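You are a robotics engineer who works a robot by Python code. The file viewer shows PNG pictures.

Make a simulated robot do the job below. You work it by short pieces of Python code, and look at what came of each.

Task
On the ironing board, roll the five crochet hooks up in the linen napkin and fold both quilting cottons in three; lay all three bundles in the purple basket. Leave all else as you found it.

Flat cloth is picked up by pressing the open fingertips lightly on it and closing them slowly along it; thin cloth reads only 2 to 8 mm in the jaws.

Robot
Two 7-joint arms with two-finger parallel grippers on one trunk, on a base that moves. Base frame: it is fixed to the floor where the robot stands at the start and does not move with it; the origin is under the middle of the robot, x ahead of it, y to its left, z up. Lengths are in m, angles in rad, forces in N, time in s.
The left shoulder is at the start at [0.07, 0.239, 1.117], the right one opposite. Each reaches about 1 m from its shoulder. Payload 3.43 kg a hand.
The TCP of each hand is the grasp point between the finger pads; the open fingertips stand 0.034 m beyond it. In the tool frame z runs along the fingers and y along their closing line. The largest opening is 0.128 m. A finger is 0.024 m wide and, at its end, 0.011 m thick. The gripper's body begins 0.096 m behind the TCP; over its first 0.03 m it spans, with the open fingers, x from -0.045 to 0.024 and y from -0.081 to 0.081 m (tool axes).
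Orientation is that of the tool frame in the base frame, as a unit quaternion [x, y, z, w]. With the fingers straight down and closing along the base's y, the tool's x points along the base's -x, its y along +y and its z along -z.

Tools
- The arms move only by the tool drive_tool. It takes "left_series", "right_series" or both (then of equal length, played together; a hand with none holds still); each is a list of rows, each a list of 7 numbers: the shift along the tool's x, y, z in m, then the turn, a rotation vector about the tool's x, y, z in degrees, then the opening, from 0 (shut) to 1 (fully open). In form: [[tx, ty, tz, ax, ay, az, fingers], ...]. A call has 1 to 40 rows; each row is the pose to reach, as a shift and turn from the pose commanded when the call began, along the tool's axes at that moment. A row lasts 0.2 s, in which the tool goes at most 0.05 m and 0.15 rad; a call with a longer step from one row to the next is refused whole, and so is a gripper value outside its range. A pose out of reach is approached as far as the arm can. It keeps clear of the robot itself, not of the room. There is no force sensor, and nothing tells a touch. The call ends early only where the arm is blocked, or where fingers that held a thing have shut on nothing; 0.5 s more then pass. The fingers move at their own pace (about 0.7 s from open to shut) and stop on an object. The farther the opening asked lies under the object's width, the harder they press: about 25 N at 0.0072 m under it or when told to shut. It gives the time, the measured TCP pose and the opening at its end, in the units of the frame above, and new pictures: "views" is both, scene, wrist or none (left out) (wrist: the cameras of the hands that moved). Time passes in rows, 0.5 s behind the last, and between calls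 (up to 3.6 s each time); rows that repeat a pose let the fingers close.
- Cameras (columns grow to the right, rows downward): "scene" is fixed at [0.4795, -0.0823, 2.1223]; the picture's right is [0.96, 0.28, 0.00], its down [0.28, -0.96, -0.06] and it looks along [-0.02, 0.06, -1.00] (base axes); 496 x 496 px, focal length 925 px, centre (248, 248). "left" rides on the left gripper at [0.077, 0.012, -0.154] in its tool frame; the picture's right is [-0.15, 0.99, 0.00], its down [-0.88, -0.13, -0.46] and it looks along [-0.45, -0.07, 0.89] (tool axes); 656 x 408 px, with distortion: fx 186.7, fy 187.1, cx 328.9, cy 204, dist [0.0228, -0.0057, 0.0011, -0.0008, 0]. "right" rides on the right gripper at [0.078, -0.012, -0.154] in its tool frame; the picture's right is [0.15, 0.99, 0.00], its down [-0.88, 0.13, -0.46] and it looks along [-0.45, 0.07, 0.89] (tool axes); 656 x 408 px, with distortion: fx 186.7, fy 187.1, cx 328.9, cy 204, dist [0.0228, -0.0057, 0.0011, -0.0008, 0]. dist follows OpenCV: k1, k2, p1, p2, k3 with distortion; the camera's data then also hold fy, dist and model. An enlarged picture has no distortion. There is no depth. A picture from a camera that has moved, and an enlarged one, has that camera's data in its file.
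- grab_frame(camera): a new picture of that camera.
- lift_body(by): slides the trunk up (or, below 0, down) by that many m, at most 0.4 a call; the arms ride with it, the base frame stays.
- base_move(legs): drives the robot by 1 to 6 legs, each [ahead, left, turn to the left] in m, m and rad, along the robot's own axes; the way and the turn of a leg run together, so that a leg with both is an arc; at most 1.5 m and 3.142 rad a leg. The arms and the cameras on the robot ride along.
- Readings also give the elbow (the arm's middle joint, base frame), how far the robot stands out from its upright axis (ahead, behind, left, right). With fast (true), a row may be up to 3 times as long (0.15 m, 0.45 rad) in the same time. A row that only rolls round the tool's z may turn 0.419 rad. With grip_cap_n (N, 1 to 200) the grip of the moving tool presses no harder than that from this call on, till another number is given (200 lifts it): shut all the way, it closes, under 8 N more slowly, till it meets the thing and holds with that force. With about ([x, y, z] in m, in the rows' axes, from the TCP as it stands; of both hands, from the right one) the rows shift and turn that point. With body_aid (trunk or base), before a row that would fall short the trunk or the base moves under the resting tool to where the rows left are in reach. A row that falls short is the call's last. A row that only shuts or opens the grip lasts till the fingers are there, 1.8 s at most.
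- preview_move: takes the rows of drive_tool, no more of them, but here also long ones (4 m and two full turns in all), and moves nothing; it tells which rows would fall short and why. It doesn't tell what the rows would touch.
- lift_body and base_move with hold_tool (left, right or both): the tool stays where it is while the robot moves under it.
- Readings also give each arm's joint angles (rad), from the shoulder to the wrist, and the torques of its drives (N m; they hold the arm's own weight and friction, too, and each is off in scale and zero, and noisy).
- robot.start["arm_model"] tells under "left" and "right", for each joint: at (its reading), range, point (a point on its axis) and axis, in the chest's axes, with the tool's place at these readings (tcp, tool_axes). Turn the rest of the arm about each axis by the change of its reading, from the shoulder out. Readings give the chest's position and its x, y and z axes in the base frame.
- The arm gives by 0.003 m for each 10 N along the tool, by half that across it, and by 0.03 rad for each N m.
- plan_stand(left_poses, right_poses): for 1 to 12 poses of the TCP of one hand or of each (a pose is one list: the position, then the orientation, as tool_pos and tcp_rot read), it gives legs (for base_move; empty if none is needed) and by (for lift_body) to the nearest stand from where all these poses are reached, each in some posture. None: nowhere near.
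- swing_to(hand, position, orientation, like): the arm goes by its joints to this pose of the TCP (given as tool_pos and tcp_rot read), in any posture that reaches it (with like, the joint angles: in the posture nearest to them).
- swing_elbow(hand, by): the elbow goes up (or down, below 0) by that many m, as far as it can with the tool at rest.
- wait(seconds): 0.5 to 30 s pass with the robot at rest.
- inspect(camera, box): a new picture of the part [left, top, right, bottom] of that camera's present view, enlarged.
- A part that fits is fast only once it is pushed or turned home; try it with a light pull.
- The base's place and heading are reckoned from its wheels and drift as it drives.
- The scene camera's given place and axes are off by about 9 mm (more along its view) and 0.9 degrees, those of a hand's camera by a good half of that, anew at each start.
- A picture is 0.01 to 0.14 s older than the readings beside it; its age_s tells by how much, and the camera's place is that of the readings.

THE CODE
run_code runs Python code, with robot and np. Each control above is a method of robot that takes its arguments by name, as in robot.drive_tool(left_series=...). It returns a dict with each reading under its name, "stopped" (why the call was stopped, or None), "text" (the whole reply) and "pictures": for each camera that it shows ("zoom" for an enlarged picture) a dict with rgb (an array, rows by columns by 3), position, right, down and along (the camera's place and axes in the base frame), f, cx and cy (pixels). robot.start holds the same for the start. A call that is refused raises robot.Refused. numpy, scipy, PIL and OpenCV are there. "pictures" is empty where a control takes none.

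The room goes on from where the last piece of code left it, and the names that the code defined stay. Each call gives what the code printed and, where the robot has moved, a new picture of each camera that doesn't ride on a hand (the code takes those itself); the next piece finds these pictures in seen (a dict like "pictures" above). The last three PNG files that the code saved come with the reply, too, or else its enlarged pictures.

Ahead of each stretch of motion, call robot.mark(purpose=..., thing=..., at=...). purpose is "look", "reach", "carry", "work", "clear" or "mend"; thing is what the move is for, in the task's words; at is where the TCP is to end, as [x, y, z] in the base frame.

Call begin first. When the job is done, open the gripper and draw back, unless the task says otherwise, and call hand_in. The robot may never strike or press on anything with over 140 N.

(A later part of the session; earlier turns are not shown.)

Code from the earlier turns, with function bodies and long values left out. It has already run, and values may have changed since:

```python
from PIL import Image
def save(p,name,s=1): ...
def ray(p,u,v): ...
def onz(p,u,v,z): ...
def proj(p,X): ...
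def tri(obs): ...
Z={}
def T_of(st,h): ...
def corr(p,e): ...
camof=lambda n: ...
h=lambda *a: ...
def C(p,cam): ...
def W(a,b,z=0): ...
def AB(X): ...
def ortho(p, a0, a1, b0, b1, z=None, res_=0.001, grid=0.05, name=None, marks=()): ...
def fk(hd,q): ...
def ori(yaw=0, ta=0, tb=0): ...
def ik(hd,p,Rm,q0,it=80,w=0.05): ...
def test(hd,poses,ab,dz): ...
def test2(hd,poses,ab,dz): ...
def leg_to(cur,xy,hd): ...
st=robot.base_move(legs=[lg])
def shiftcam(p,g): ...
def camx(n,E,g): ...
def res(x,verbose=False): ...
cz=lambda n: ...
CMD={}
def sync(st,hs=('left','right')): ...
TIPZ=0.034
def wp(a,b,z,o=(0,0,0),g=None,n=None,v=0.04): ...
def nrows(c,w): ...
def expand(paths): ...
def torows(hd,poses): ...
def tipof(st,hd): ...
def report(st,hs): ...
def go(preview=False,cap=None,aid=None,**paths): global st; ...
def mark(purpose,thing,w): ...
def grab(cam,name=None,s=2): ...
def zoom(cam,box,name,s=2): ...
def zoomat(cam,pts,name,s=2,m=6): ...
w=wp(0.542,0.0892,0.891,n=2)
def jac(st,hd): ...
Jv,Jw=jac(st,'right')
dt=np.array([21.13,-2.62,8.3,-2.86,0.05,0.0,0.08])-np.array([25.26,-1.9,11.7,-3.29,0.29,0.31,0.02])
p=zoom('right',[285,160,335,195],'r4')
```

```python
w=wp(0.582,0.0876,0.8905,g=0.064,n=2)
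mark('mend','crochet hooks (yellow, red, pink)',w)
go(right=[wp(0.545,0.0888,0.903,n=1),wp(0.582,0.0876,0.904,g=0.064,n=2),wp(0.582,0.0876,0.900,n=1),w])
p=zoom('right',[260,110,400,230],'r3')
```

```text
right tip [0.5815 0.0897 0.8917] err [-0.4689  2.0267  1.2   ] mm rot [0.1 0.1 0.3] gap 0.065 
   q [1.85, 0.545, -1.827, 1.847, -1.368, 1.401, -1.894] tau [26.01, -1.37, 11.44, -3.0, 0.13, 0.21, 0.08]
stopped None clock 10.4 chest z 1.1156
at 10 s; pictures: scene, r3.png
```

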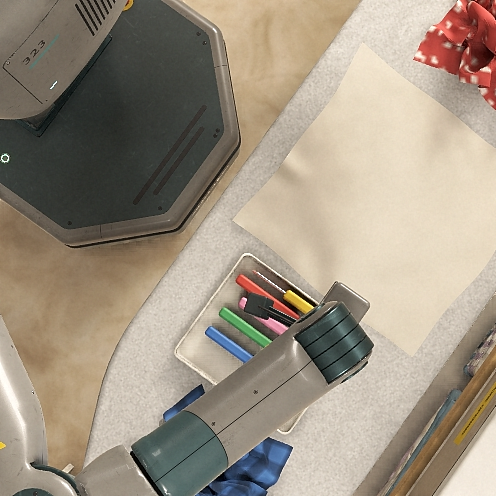

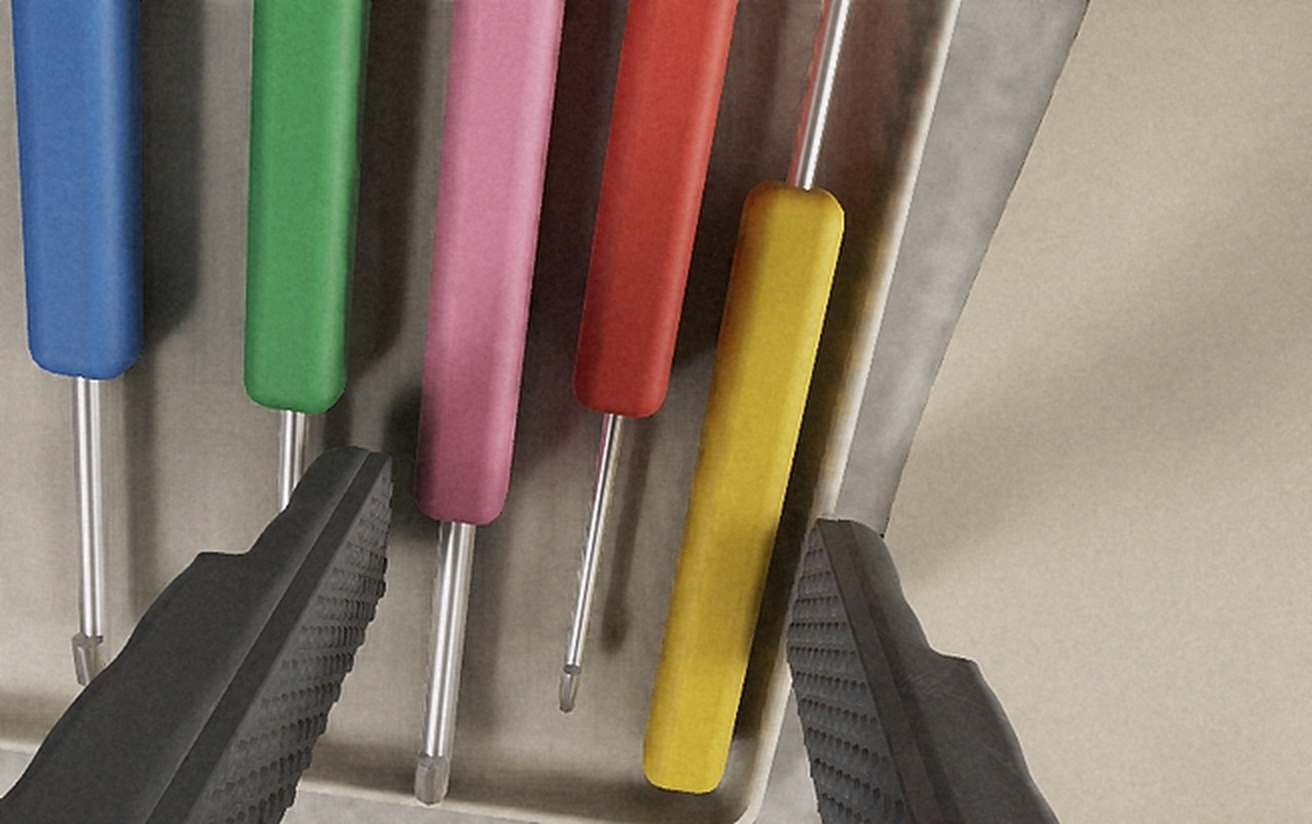

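```python
def rebase(hd):
    p,Rm=T_of(st,hd); CMD[hd][0]=p; CMD[hd][1]=Rm
rebase('right')
w=wp(0.542,0.0855,0.885,n=2)
mark('reach','crochet hooks (yellow, red, pink)',w)
go(right=[wp(0.580,0.0895,0.8915,g=0.053,n=2),wp(0.542,0.089,0.8915,g=0.052,n=4),wp(0.542,0.0858,0.8915,g=0.045,n=2),wp(0.542,0.0855,0.8915,n=1),w],cap=12)
p=zoom('right',[260,110,400,230],'r3')
```

```text
right tip [0.5421 0.0853 0.8855] err [ 0.0297 -0.108   0.5   ] mm rot [-0.2 -0.1 -0.1] gap 0.045 
   q [1.864, 0.579, -1.841, 1.99, -1.396, 1.379, -1.784] tau [24.83, -1.41, 11.47, -3.39, 0.09, 0.25, 0.03]
stopped None clock 13.0 chest z 1.1164
at 13 s; pictures: scene, r3.png
```

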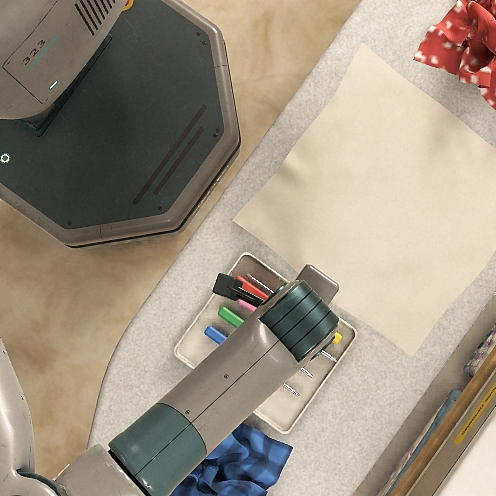

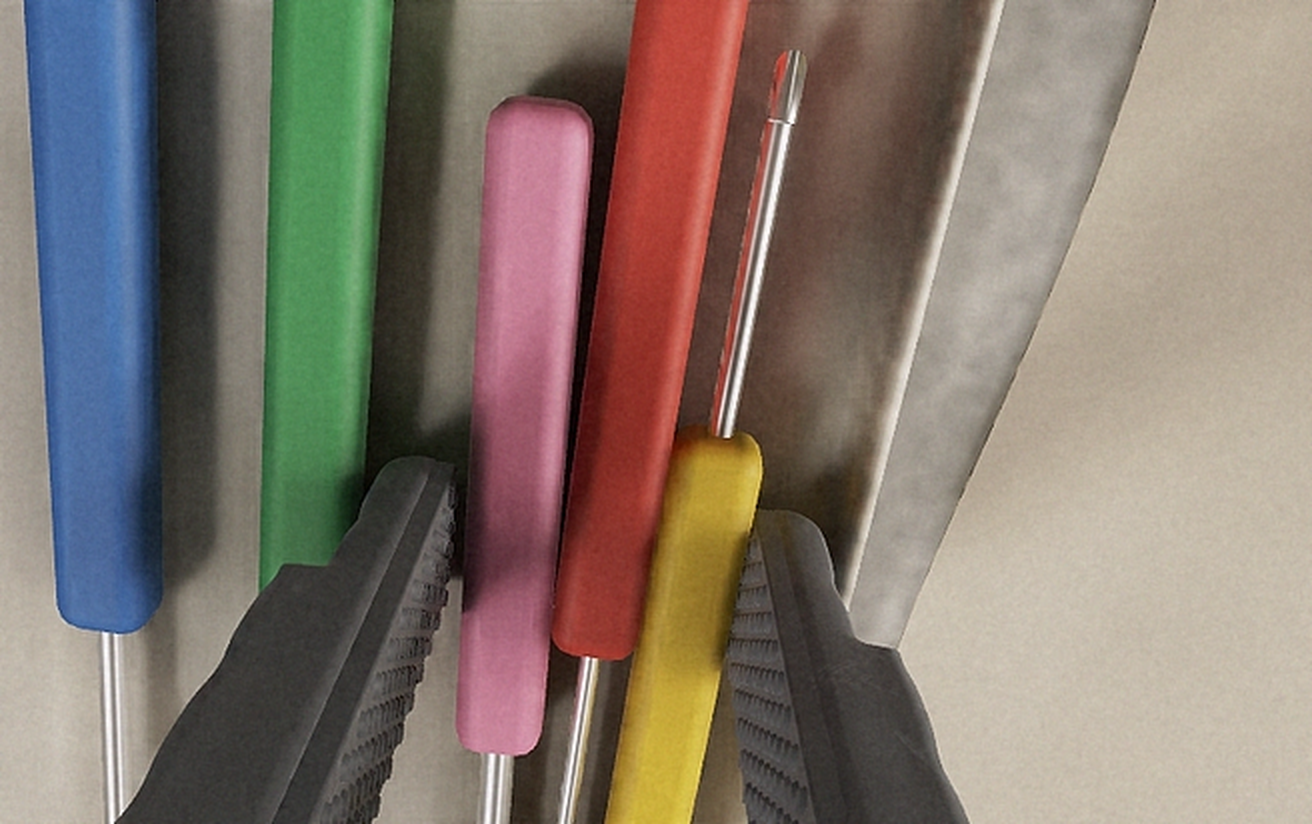

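```python
w=wp(0.542,0.0858,0.885,g=0.034,n=1)
mark('reach','crochet hooks (yellow, red, pink)',w)
go(right=[w,wp(0.542,0.0858,0.885,n=1)],cap=14)
if 0.037<st['right_finger_gap']<0.044:
    w=wp(0.536,0.305,0.897,(-90,0,0))
    mark('carry','crochet hooks (yellow, red, pink)',w)
    go(right=[wp(0.542,0.087,0.905,n=2),wp(0.541,0.12,0.935,(-12,0,0)),wp(0.537,0.27,0.935,(-78,0,0)),wp(0.536,0.305,0.915,(-90,0,0)),w])
grab('right','r3')
p=zoomat('left',[(0.40,0.45,0.877),(0.72,0.14,0.877),(0.40,0.14,0.877),(0.72,0.45,0.877)],'l3')
```

```text
right tip [0.5422 0.0857 0.8852] err [0.0778 0.0367 0.2   ] mm rot [-0.2 -0.1  0. ] gap 0.0409 
   q [1.862, 0.579, -1.841, 1.988, -1.396, 1.379, -1.784] tau [24.43, -2.12, 10.47, -2.71, 0.24, 0.29, 0.11]
stopped None clock 18.4 chest z 1.1164
right tip [0.5371 0.305  0.8966] err [ 1.1156  0.1627 -0.4   ] mm rot [-0.3  0.1 -0.4] gap 0.0409 
   q [1.977, 0.042, -1.937, 1.67, -1.182, 1.215, -0.086] tau [26.38, 1.76, 10.74, -5.35, 0.09, 0.17, 0.05]
stopped None clock 22.5 chest z 1.1172
at 25 s; pictures: scene, r3.png, l3.png
```

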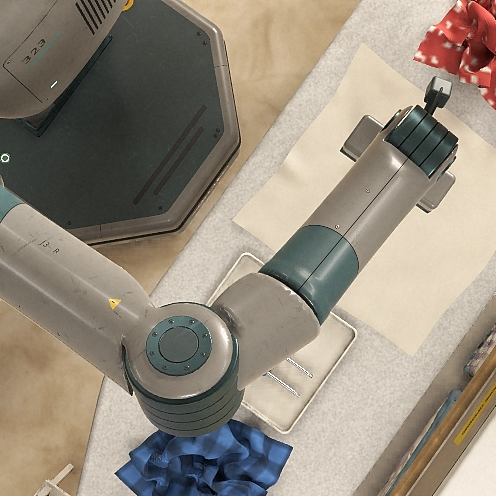

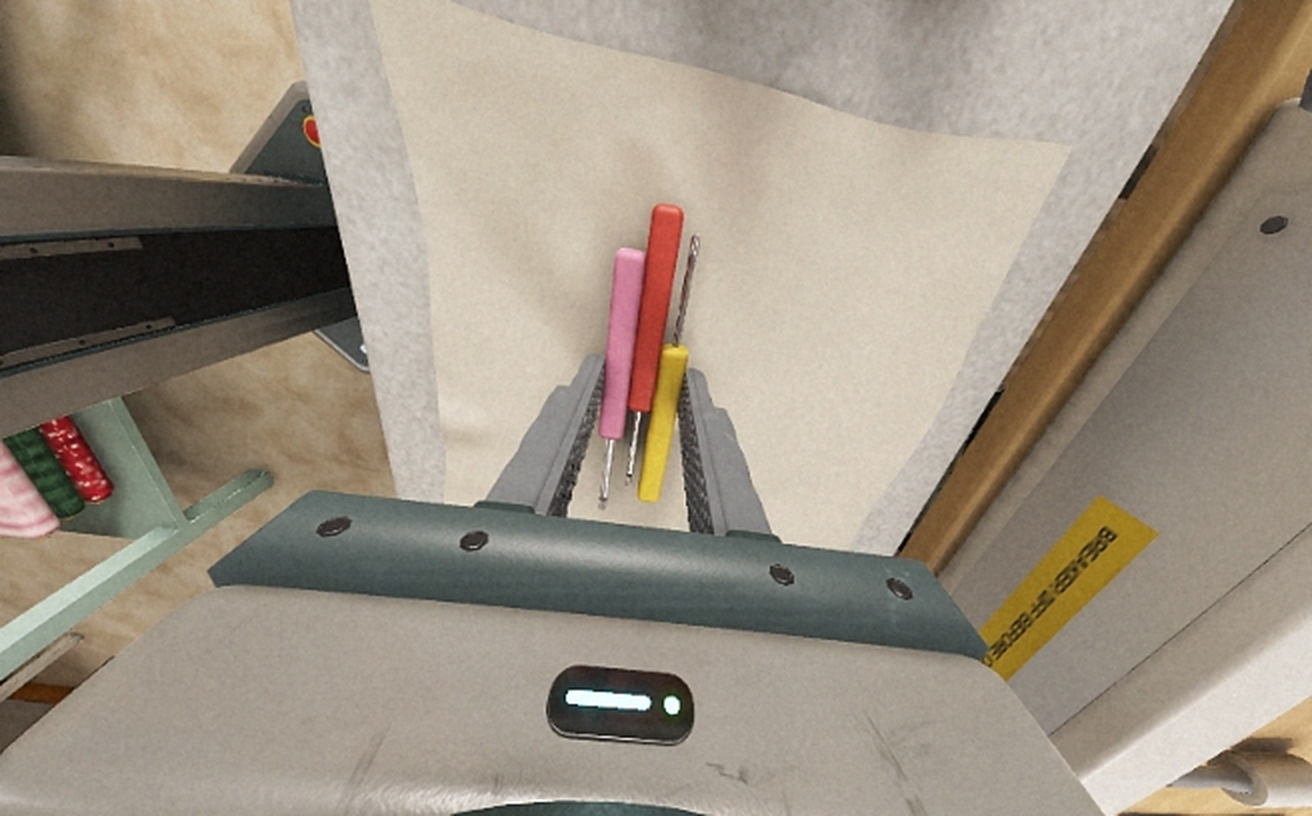

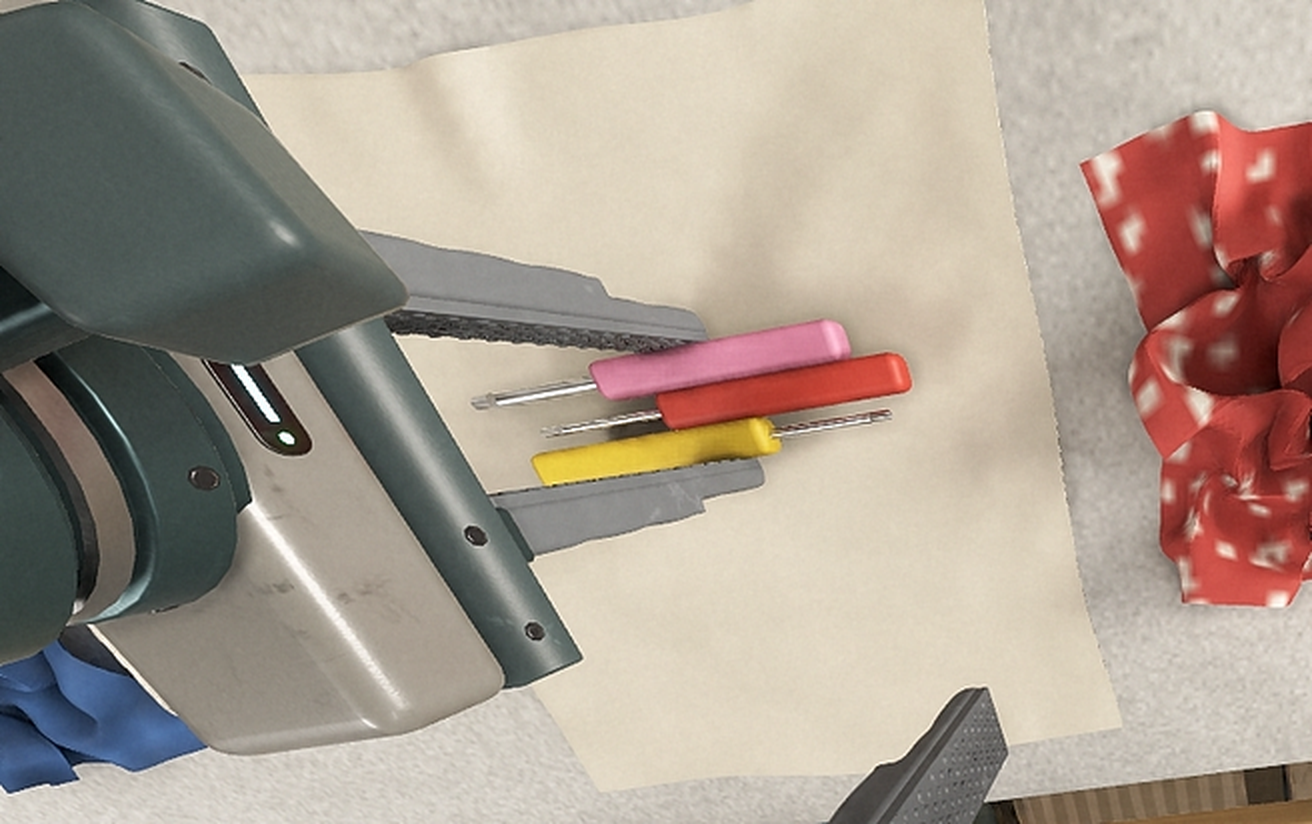

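```python
w=wp(0.536,0.305,0.8845,(-90,0,0),n=2)
mark('carry','crochet hooks (yellow, red, pink)',w)
go(right=[w,wp(0.536,0.305,0.8845,(-90,0,0),g=0.054,n=2),wp(0.536,0.305,0.8845,(-90,0,0),n=1)])
w=wp(0.520,0.0258,0.905,(0,0,0),g=0.062)
mark('reach','crochet hooks (green, blue)',w)
go(right=[wp(0.536,0.305,0.92,(-90,0,0),n=2),wp(0.534,0.26,0.94,(-75,0,0),g=0.062),wp(0.521,0.05,0.935,(-8,0,0)),w])
p=zoom('right',[250,100,410,235],'r3')
p=zoomat('left',[(0.48,0.40,0.877),(0.6,0.2,0.877)],'l3')
```

```text
right tip [0.537  0.3057 0.884 ] err [ 0.8368  0.9125 -0.5   ] mm rot [-0.3 -0.1 -0.3] gap 0.0544 
   q [1.96, 0.037, -1.95, 1.676, -1.203, 1.197, -0.075] tau [26.09, 2.12, 11.03, -4.92, 0.28, 0.35, 0.04]
stopped None clock 26.9 chest z 1.1172
right tip [0.5198 0.026  0.9053] err [-0.2297  0.1019  0.3   ] mm rot [ 0.1 -0.1 -0.1] gap 0.0614 
   q [1.916, 0.737, -1.847, 2.086, -1.37, 1.412, -1.847] tau [22.65, -3.26, 10.89, -3.08, 0.1, 0.37, 0.02]
stopped None clock 30.4 chest z 1.1165
at 30 s; pictures: scene, r3.png, l3.png
```

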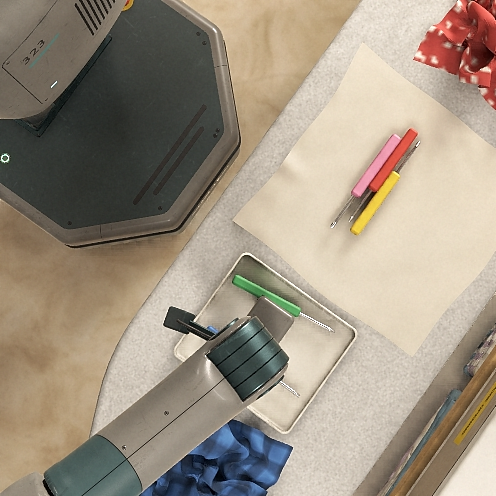

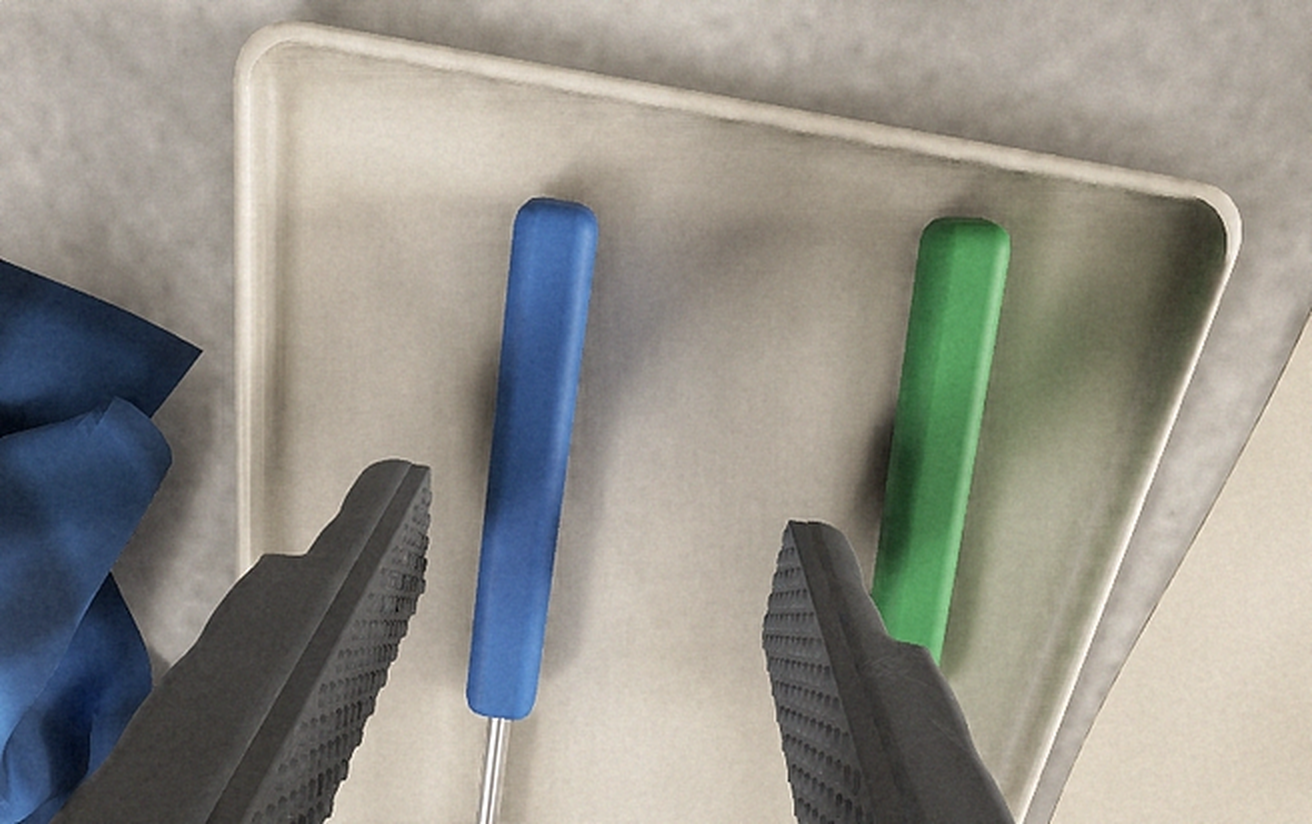

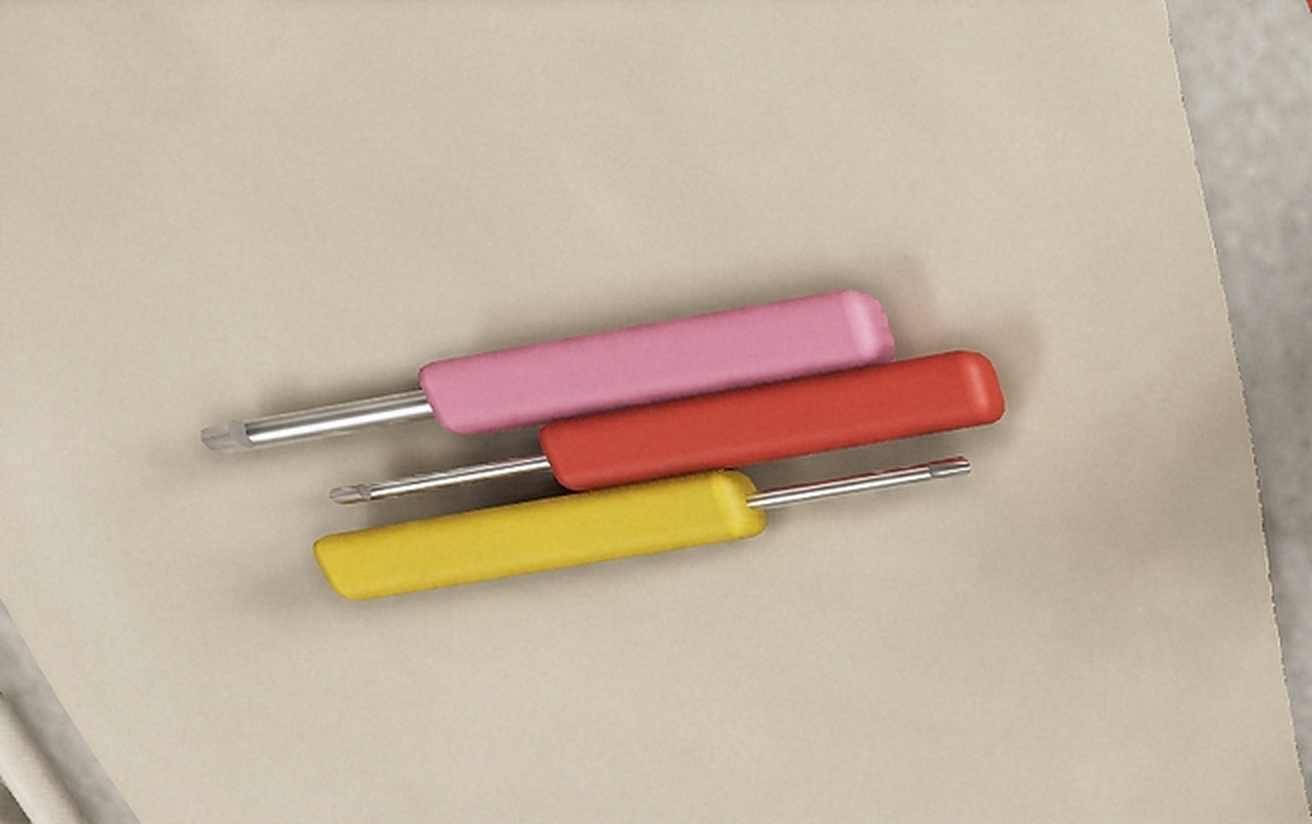

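```python
ps=zoom('scene',[160,100,440,440],'s3',1)
ortho(ps,0.40,0.72,-0.06,0.46,z=0.8885,res_=0.0004,grid=0.02,name='o1.png')
pr=grab('right','r3')
ortho(pr,0.44,0.65,-0.05,0.14,z=0.8885,res_=0.0003,grid=0.01,name='o2.png')
pl_=C(Z['l3'],'left')
for nm,uv in (('pinkj',(428,404)),('redj',(550,463)),('yelj',(750,502))): print(nm,AB(onz(pl_,*h(*uv),0.887)))
```

```text
pinkj [0.5246 0.27   0.887 ]
redj [0.5394 0.2904 0.887 ]
yelj [0.5535 0.3305 0.887 ]
at 30 s; pictures: o1.png, r3.png, o2.png
```

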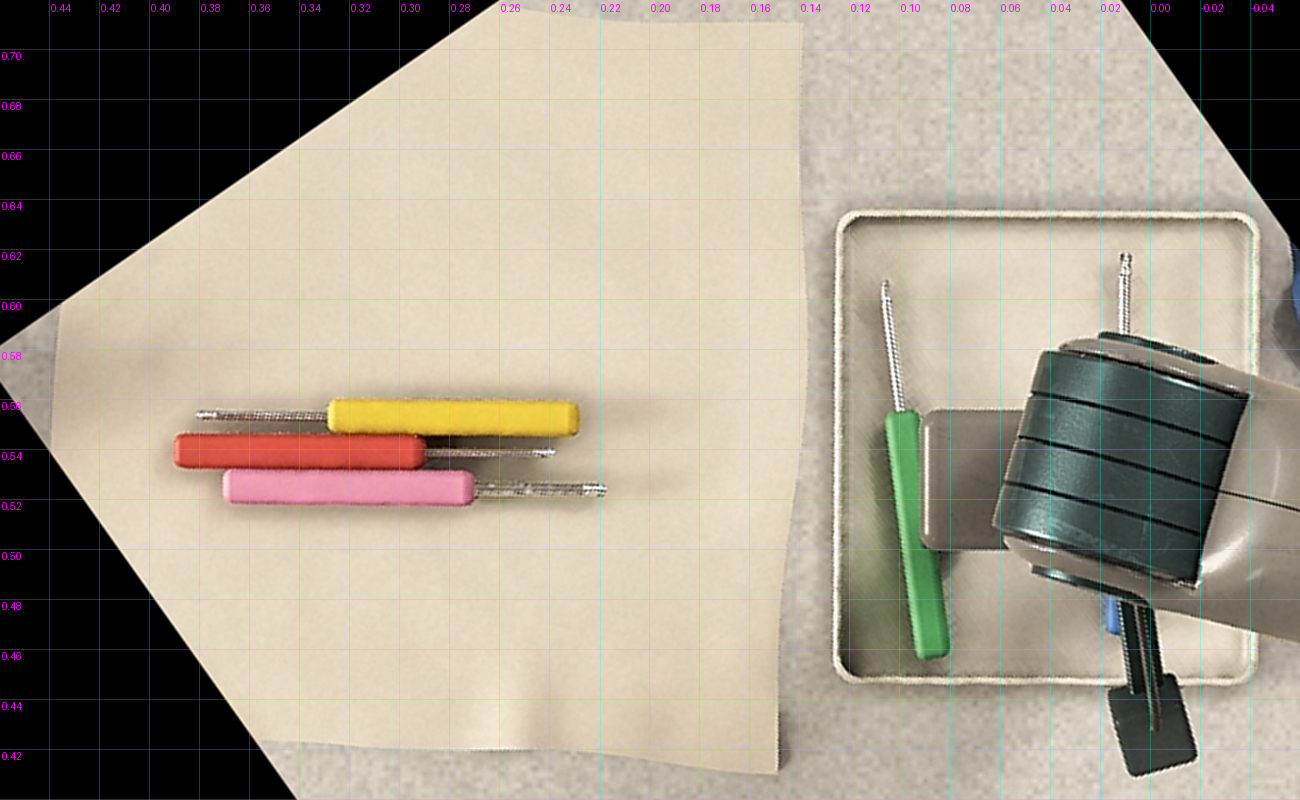

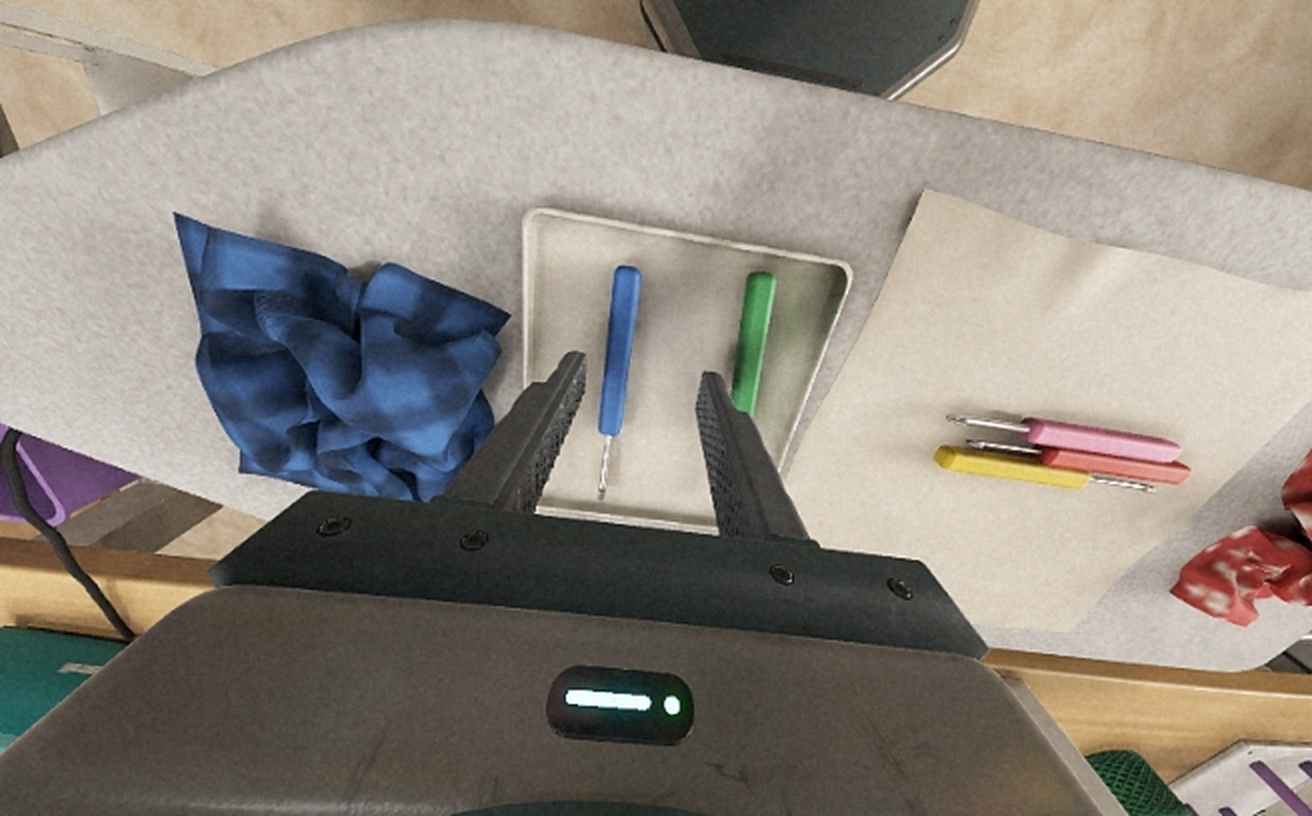

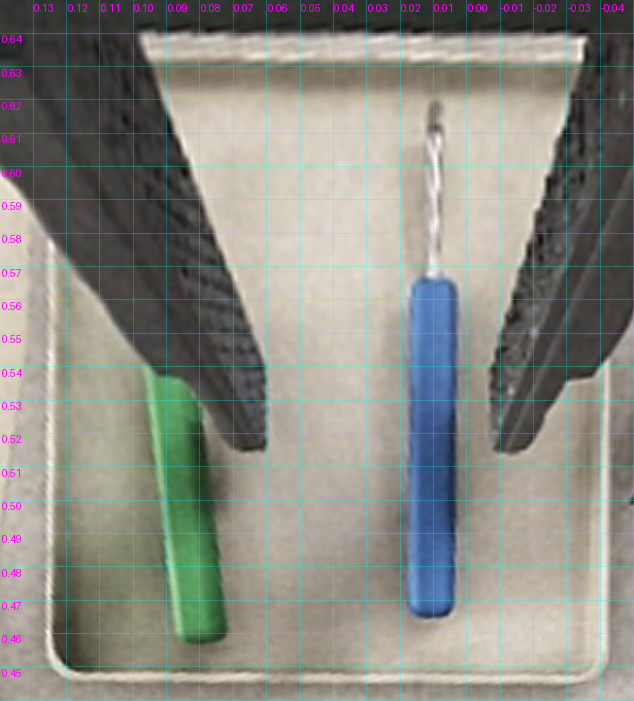

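```python
ims=[]
for i in range(2):
    ps=zoom('scene',[200,240,380,420],'s3',1); pr=grab('right','r3'); pl_=zoomat('left',[(0.44,0.13,0.877),(0.64,0.13,0.877),(0.44,0.0,0.877),(0.64,0,0.877)],'l3')
    print(Z['s3']['age_s'],Z['r3']['age_s'],Z['l3']['age_s'])
    ims.append(np.hstack([np.array(ortho(q,0.44,0.65,0.0,0.14,z=0.8885,res_=0.0004,grid=0.02)) for q in (ps,pr,pl_)]))
Image.fromarray(np.vstack(ims)).save('o1.png')
```

```text
0.031 0.049 0.032
0.031 0.049 0.032
at 30 s; pictures: r3.png, l3.png, o1.png
```

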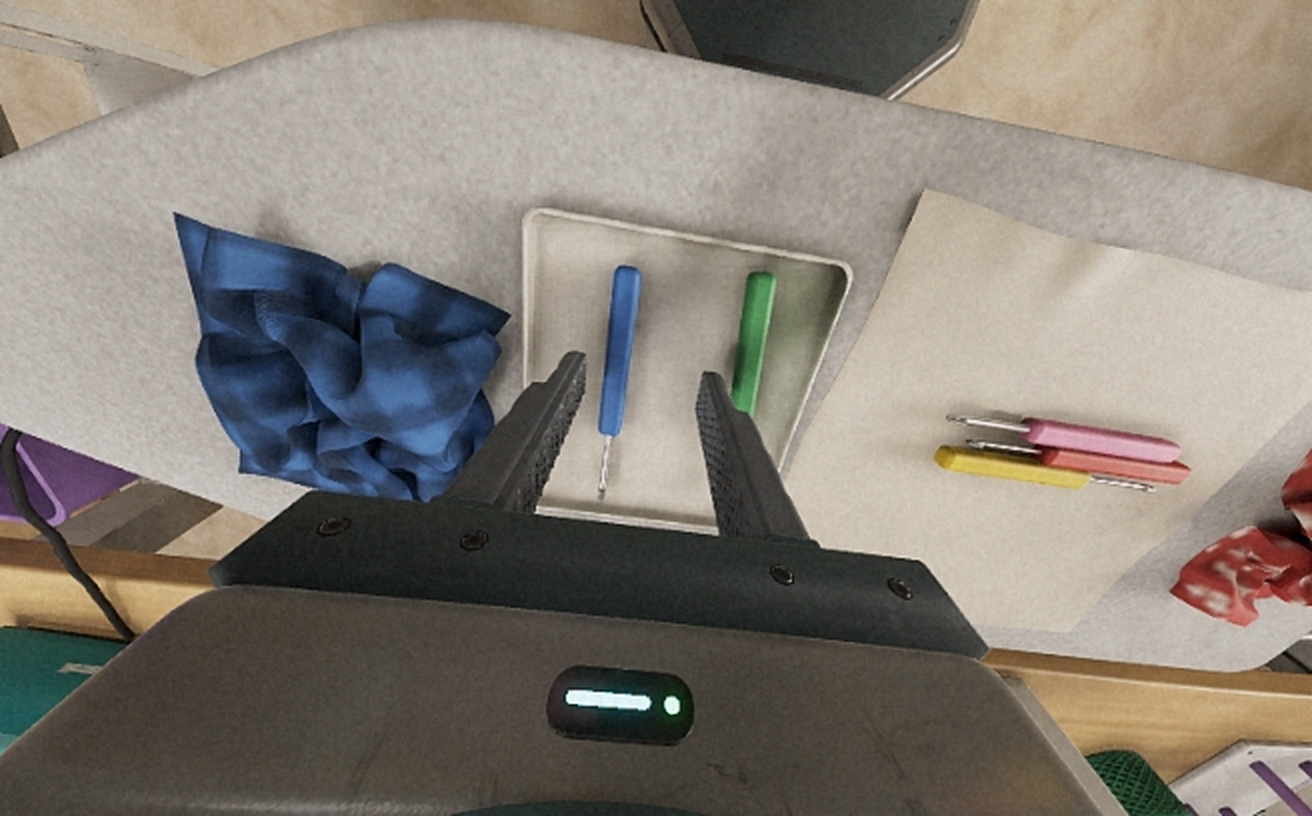

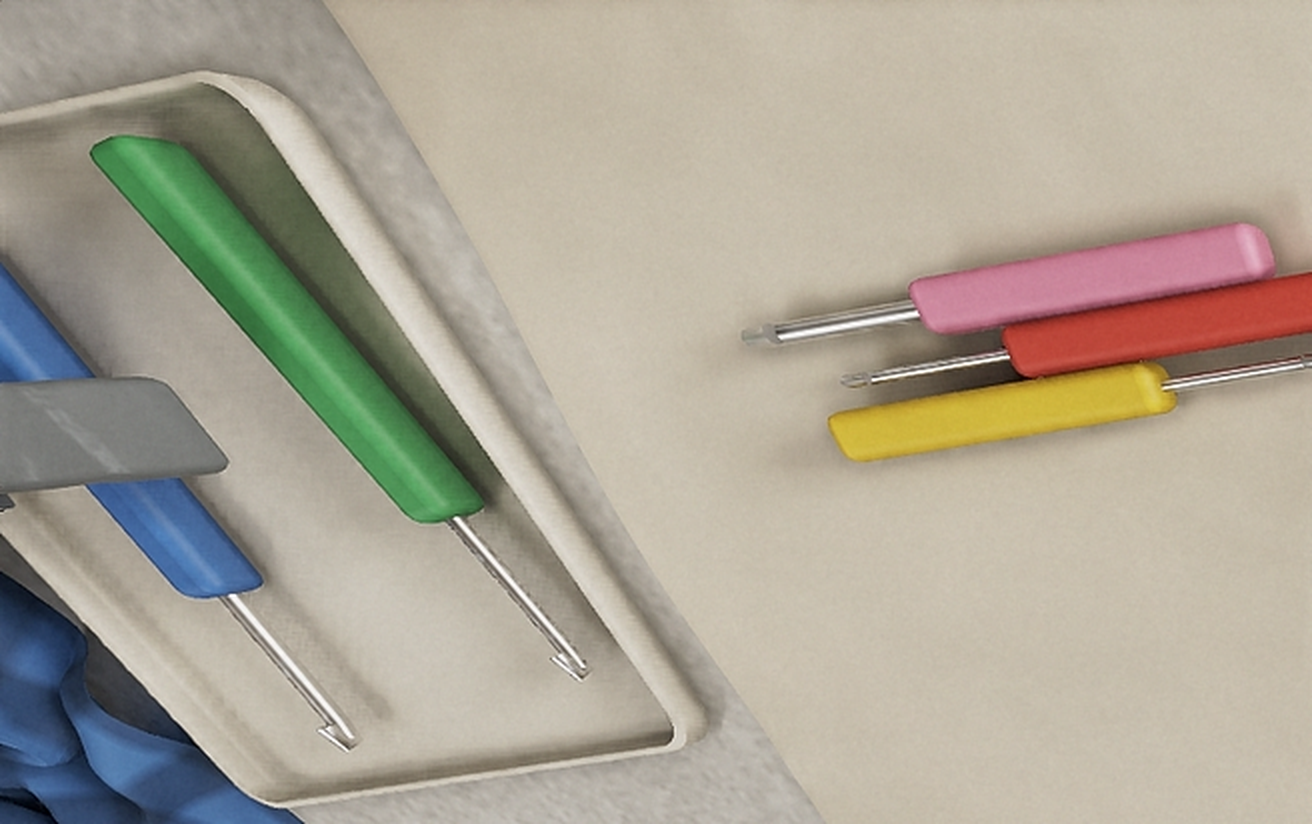

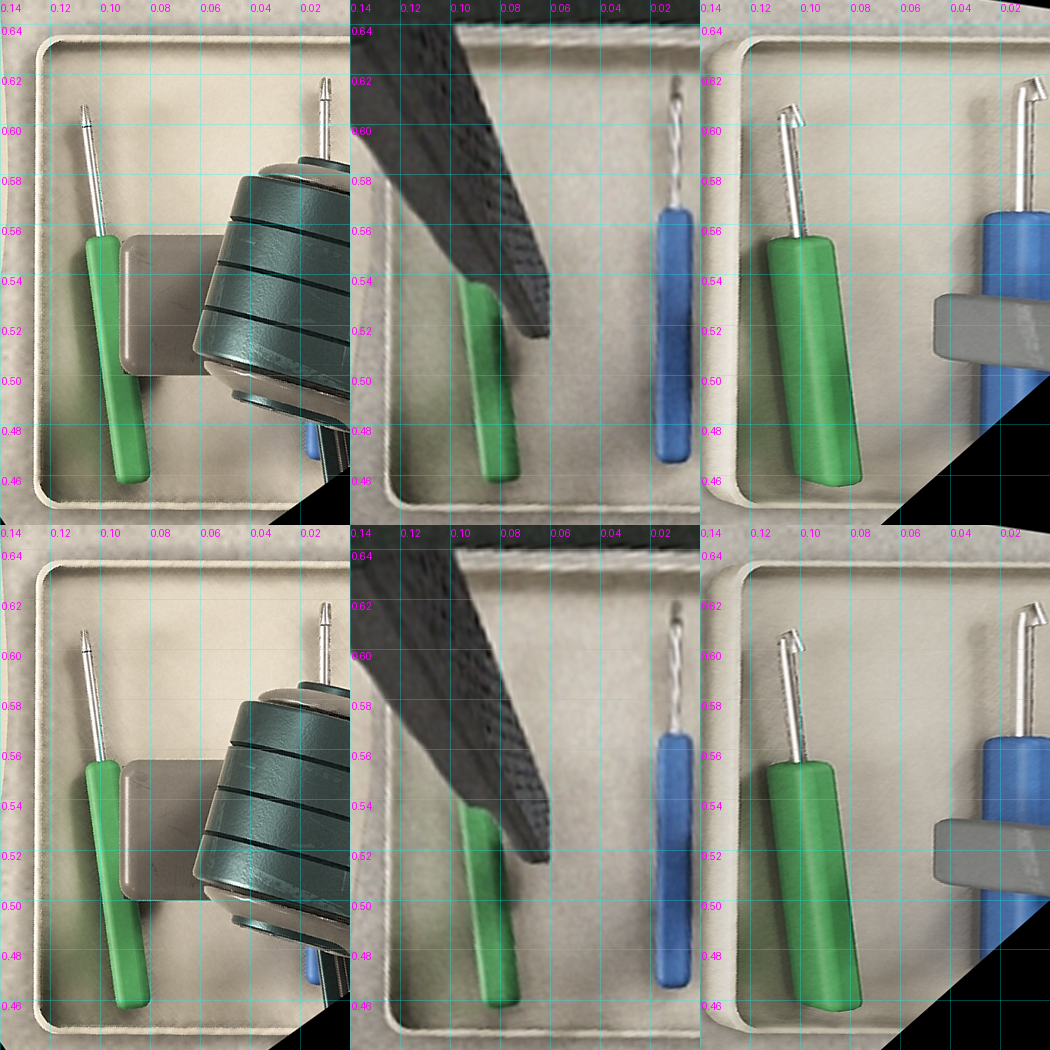

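```python
st=robot.wait(seconds=0.5); report(st,['right'])
ps=zoom('scene',[200,240,380,420],'s3',1); pr=grab('right','r3'); pl_=zoomat('left',[(0.44,0.13,0.877),(0.64,0.13,0.877),(0.44,0.0,0.877),(0.64,0,0.877)],'l3')
Image.fromarray(np.hstack([np.array(ortho(q,0.44,0.65,-0.04,0.14,z=0.8885,res_=0.0004,grid=0.02)) for q in (ps,pr,pl_)])).save('o1.png')
```

```text
right tip [0.5198 0.0256 0.905 ] err [-0.2189 -0.2141 -0.    ] mm rot [-0.  -0.1 -0.1] gap 0.0614 
   q [1.916, 0.737, -1.847, 2.086, -1.37, 1.412, -1.845] tau [23.34, -3.95, 11.12, -3.37, 0.22, 0.31, 0.14]
stopped None clock 31.0 chest z 1.1165
at 31 s; pictures: scene, r3.png, l3.png, o1.png
```

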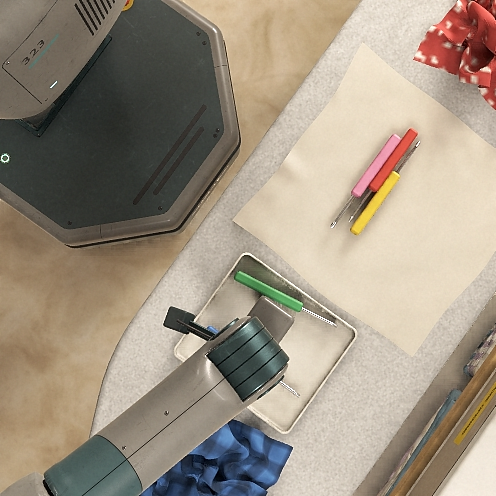

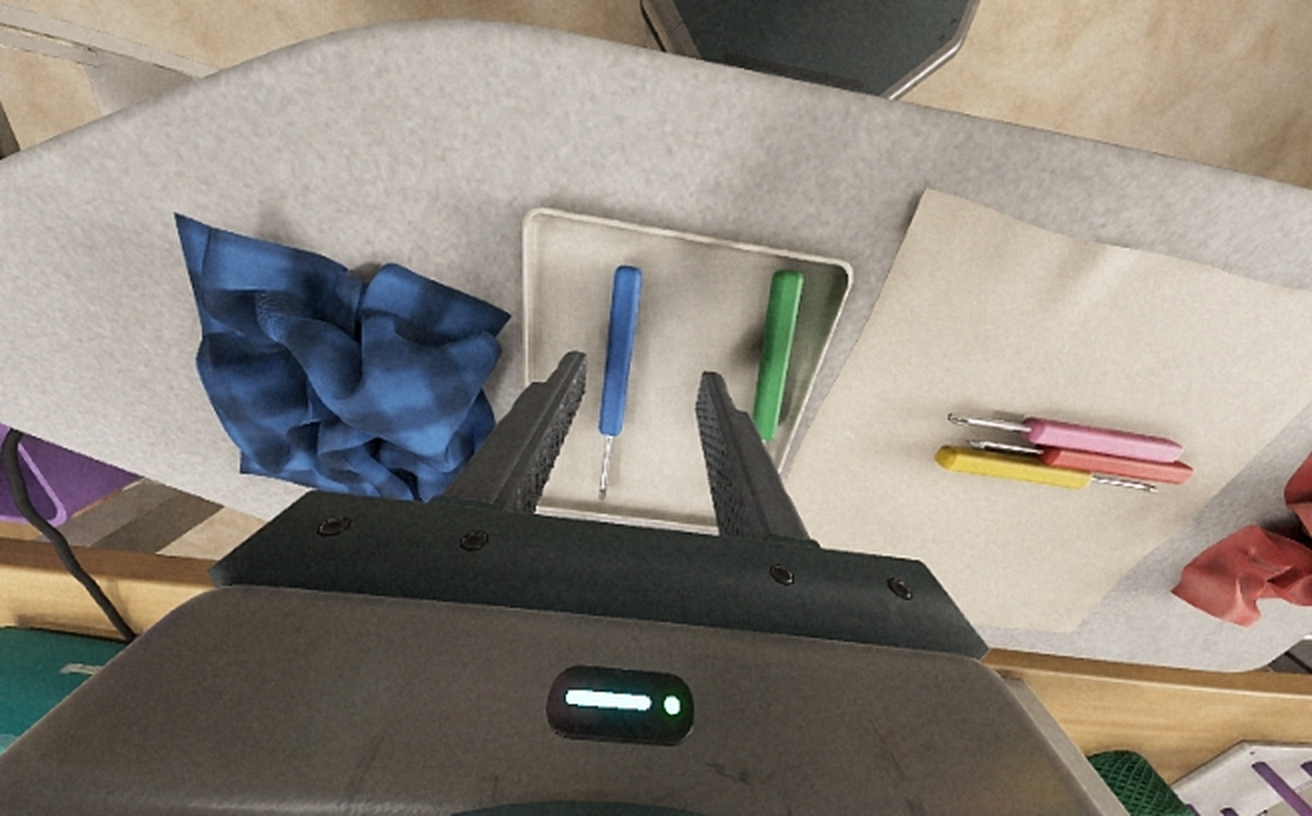

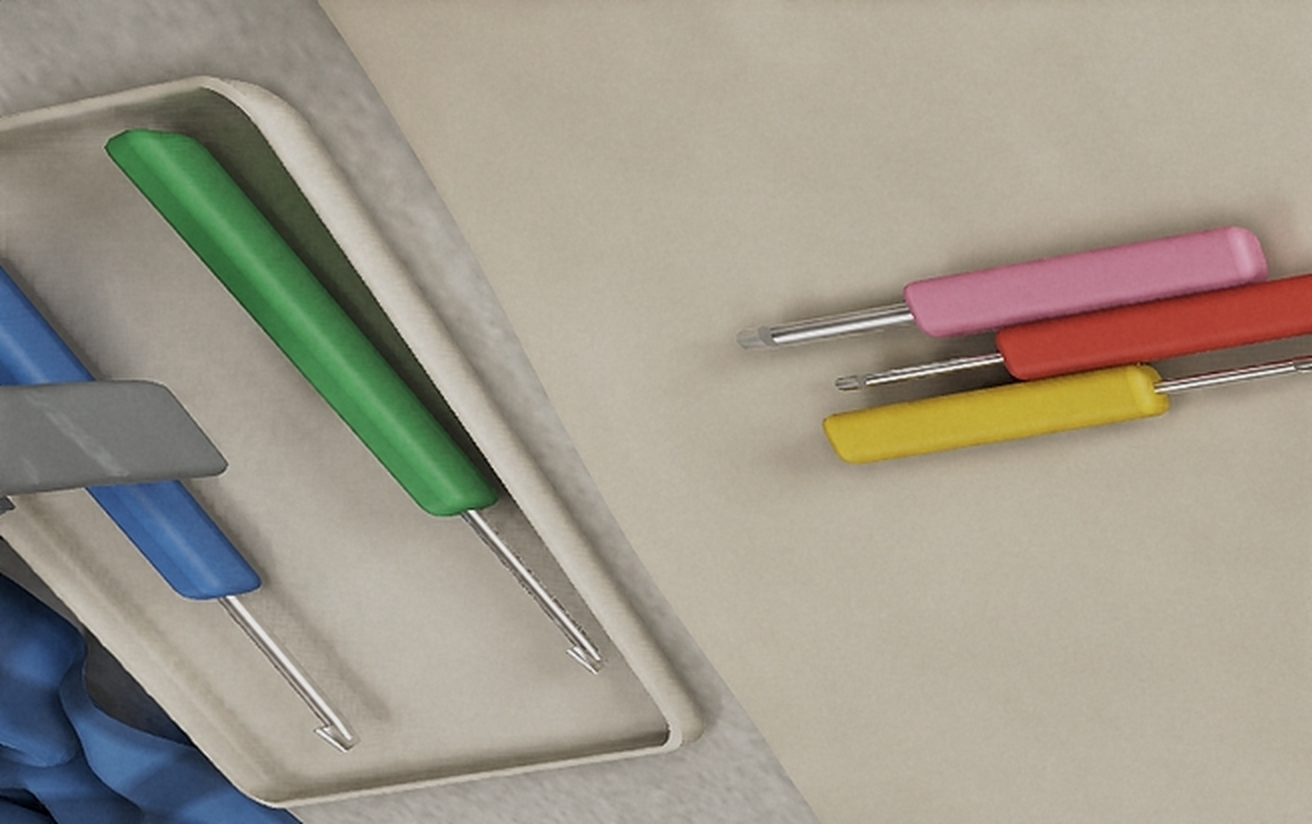

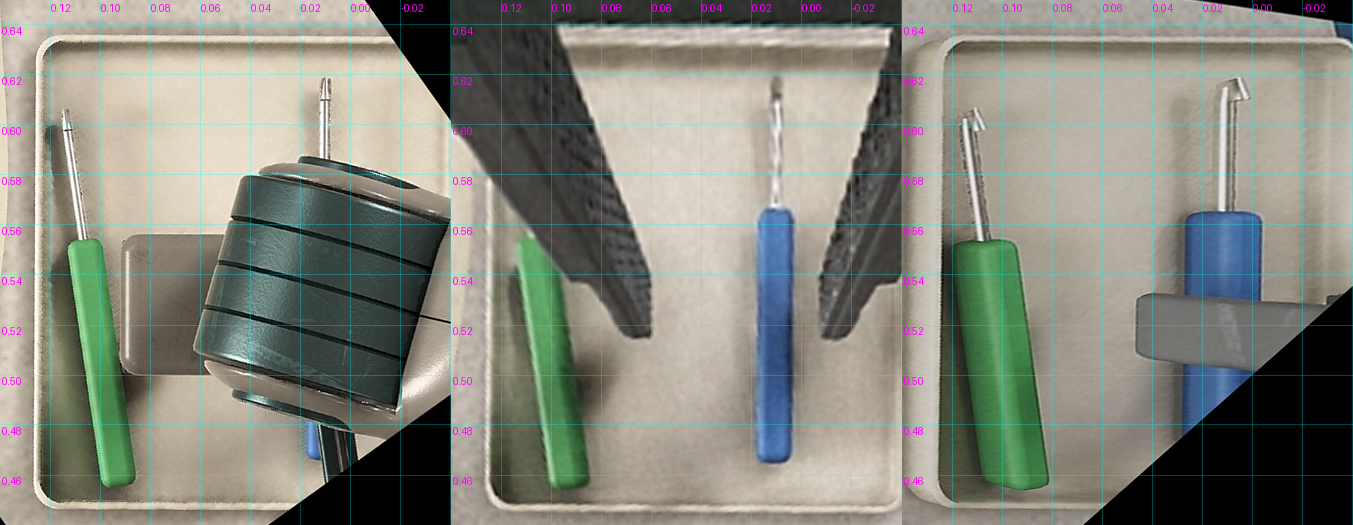

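```python
w=wp(0.518,0.052,0.885,g=0.034,n=2)
mark('reach','crochet hooks (green, blue)',w)
go(right=[wp(0.518,0.055,0.906,g=0.120,n=3),wp(0.518,0.055,0.904,n=1),wp(0.518,0.055,0.8918,n=2),wp(0.518,0.055,0.8918,n=1),wp(0.518,0.052,0.8915,g=0.085,n=3),wp(0.518,0.052,0.885,g=0.055,n=3),w],cap=14)
p=zoom('right',[250,100,410,235],'r3')
```

```text
right tip [0.5174 0.0517 0.8849] err [-0.6991 -0.2369 -0.1   ] mm rot [-0.2 -0.2  0. ] gap 0.0337 
   q [1.88, 0.675, -1.852, 2.093, -1.412, 1.381, -1.775] tau [23.96, -2.61, 11.51, -2.83, 0.28, 0.2, 0.14]
stopped None clock 36.1 chest z 1.1163
at 36 s; pictures: scene, r3.png
```

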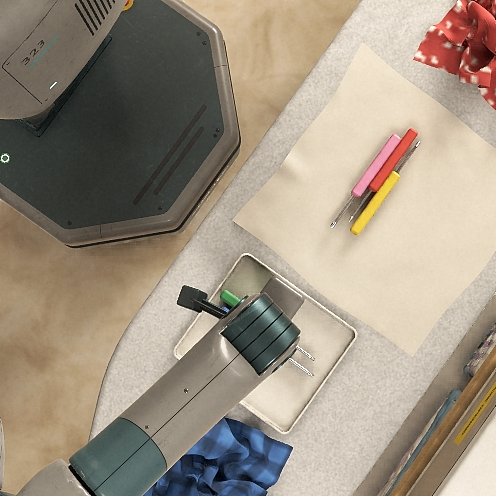

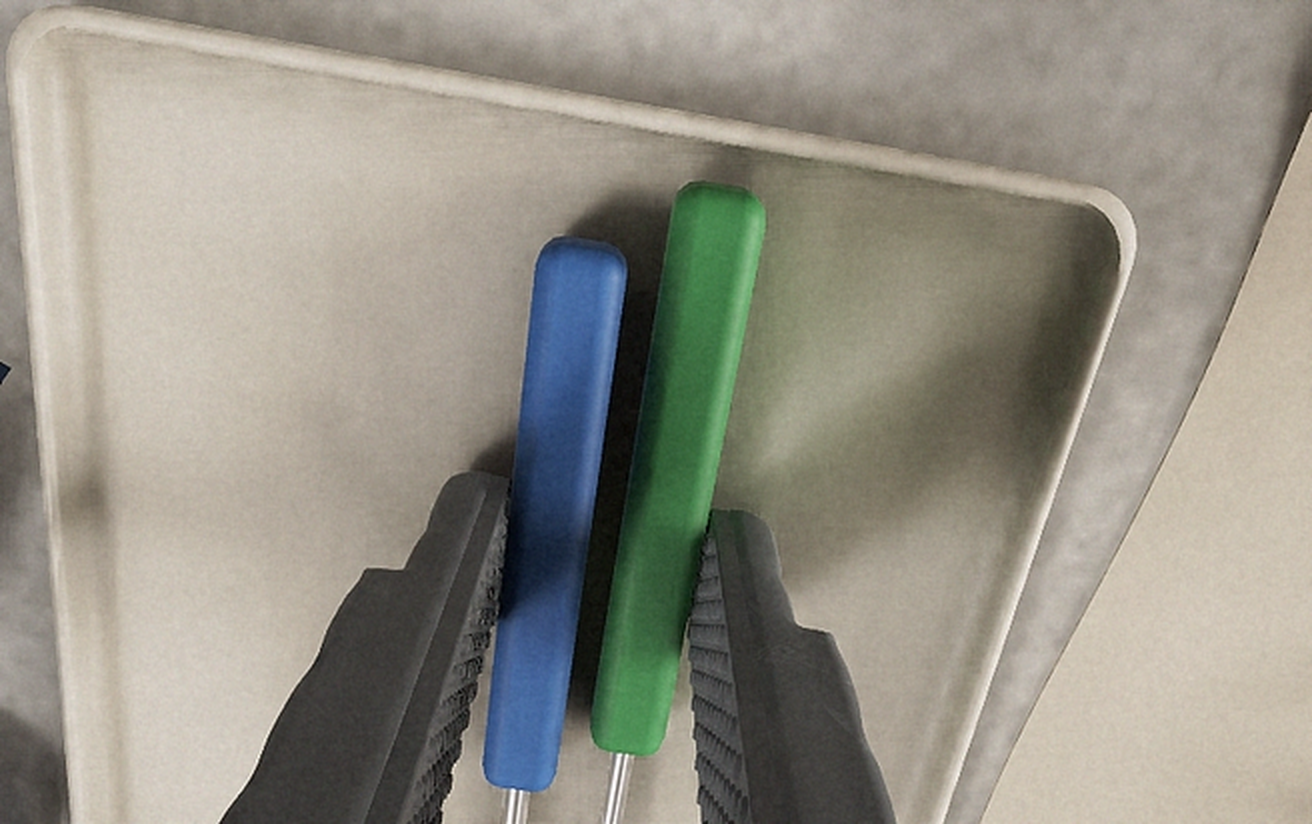

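```python
w=wp(0.518,0.052,0.885,g=0.020,n=1)
mark('reach','crochet hooks (green, blue)',w)
go(right=[w],cap=14)
if 0.024<st['right_finger_gap']<0.030:
    w=wp(0.5375,0.310,0.908,(-90,0,0))
    mark('carry','crochet hooks (green, blue)',w)
    go(right=[wp(0.518,0.054,0.907,n=2),wp(0.521,0.09,0.938,(-12,0,0)),wp(0.535,0.275,0.94,(-78,0,0)),wp(0.5375,0.310,0.925,(-90,0,0)),w])
pr=zoom('right',[270,80,390,270],'r3')
p=zoomat('left',[(0.48,0.40,0.877),(0.6,0.2,0.877)],'l3')
```

```text
right tip [0.5177 0.0517 0.8852] err [-0.4768 -0.2609  0.2   ] mm rot [-0.2 -0.2  0. ] gap 0.027 
   q [1.88, 0.675, -1.85, 2.091, -1.41, 1.381, -1.777] tau [23.13, -2.63, 10.58, -2.51, 0.36, 0.14, 0.05]
stopped None clock 41.2 chest z 1.1163
right tip [0.5381 0.3099 0.9074] err [ 0.6474  0.1342 -0.6   ] mm rot [-0.4  0.2 -0.3] gap 0.027 
   q [1.988, 0.033, -1.923, 1.651, -1.164, 1.234, -0.098] tau [25.95, 2.5, 10.52, -4.38, 0.12, 0.19, 0.07]
stopped None clock 45.3 chest z 1.117
at 48 s; pictures: scene, r3.png, l3.png
```

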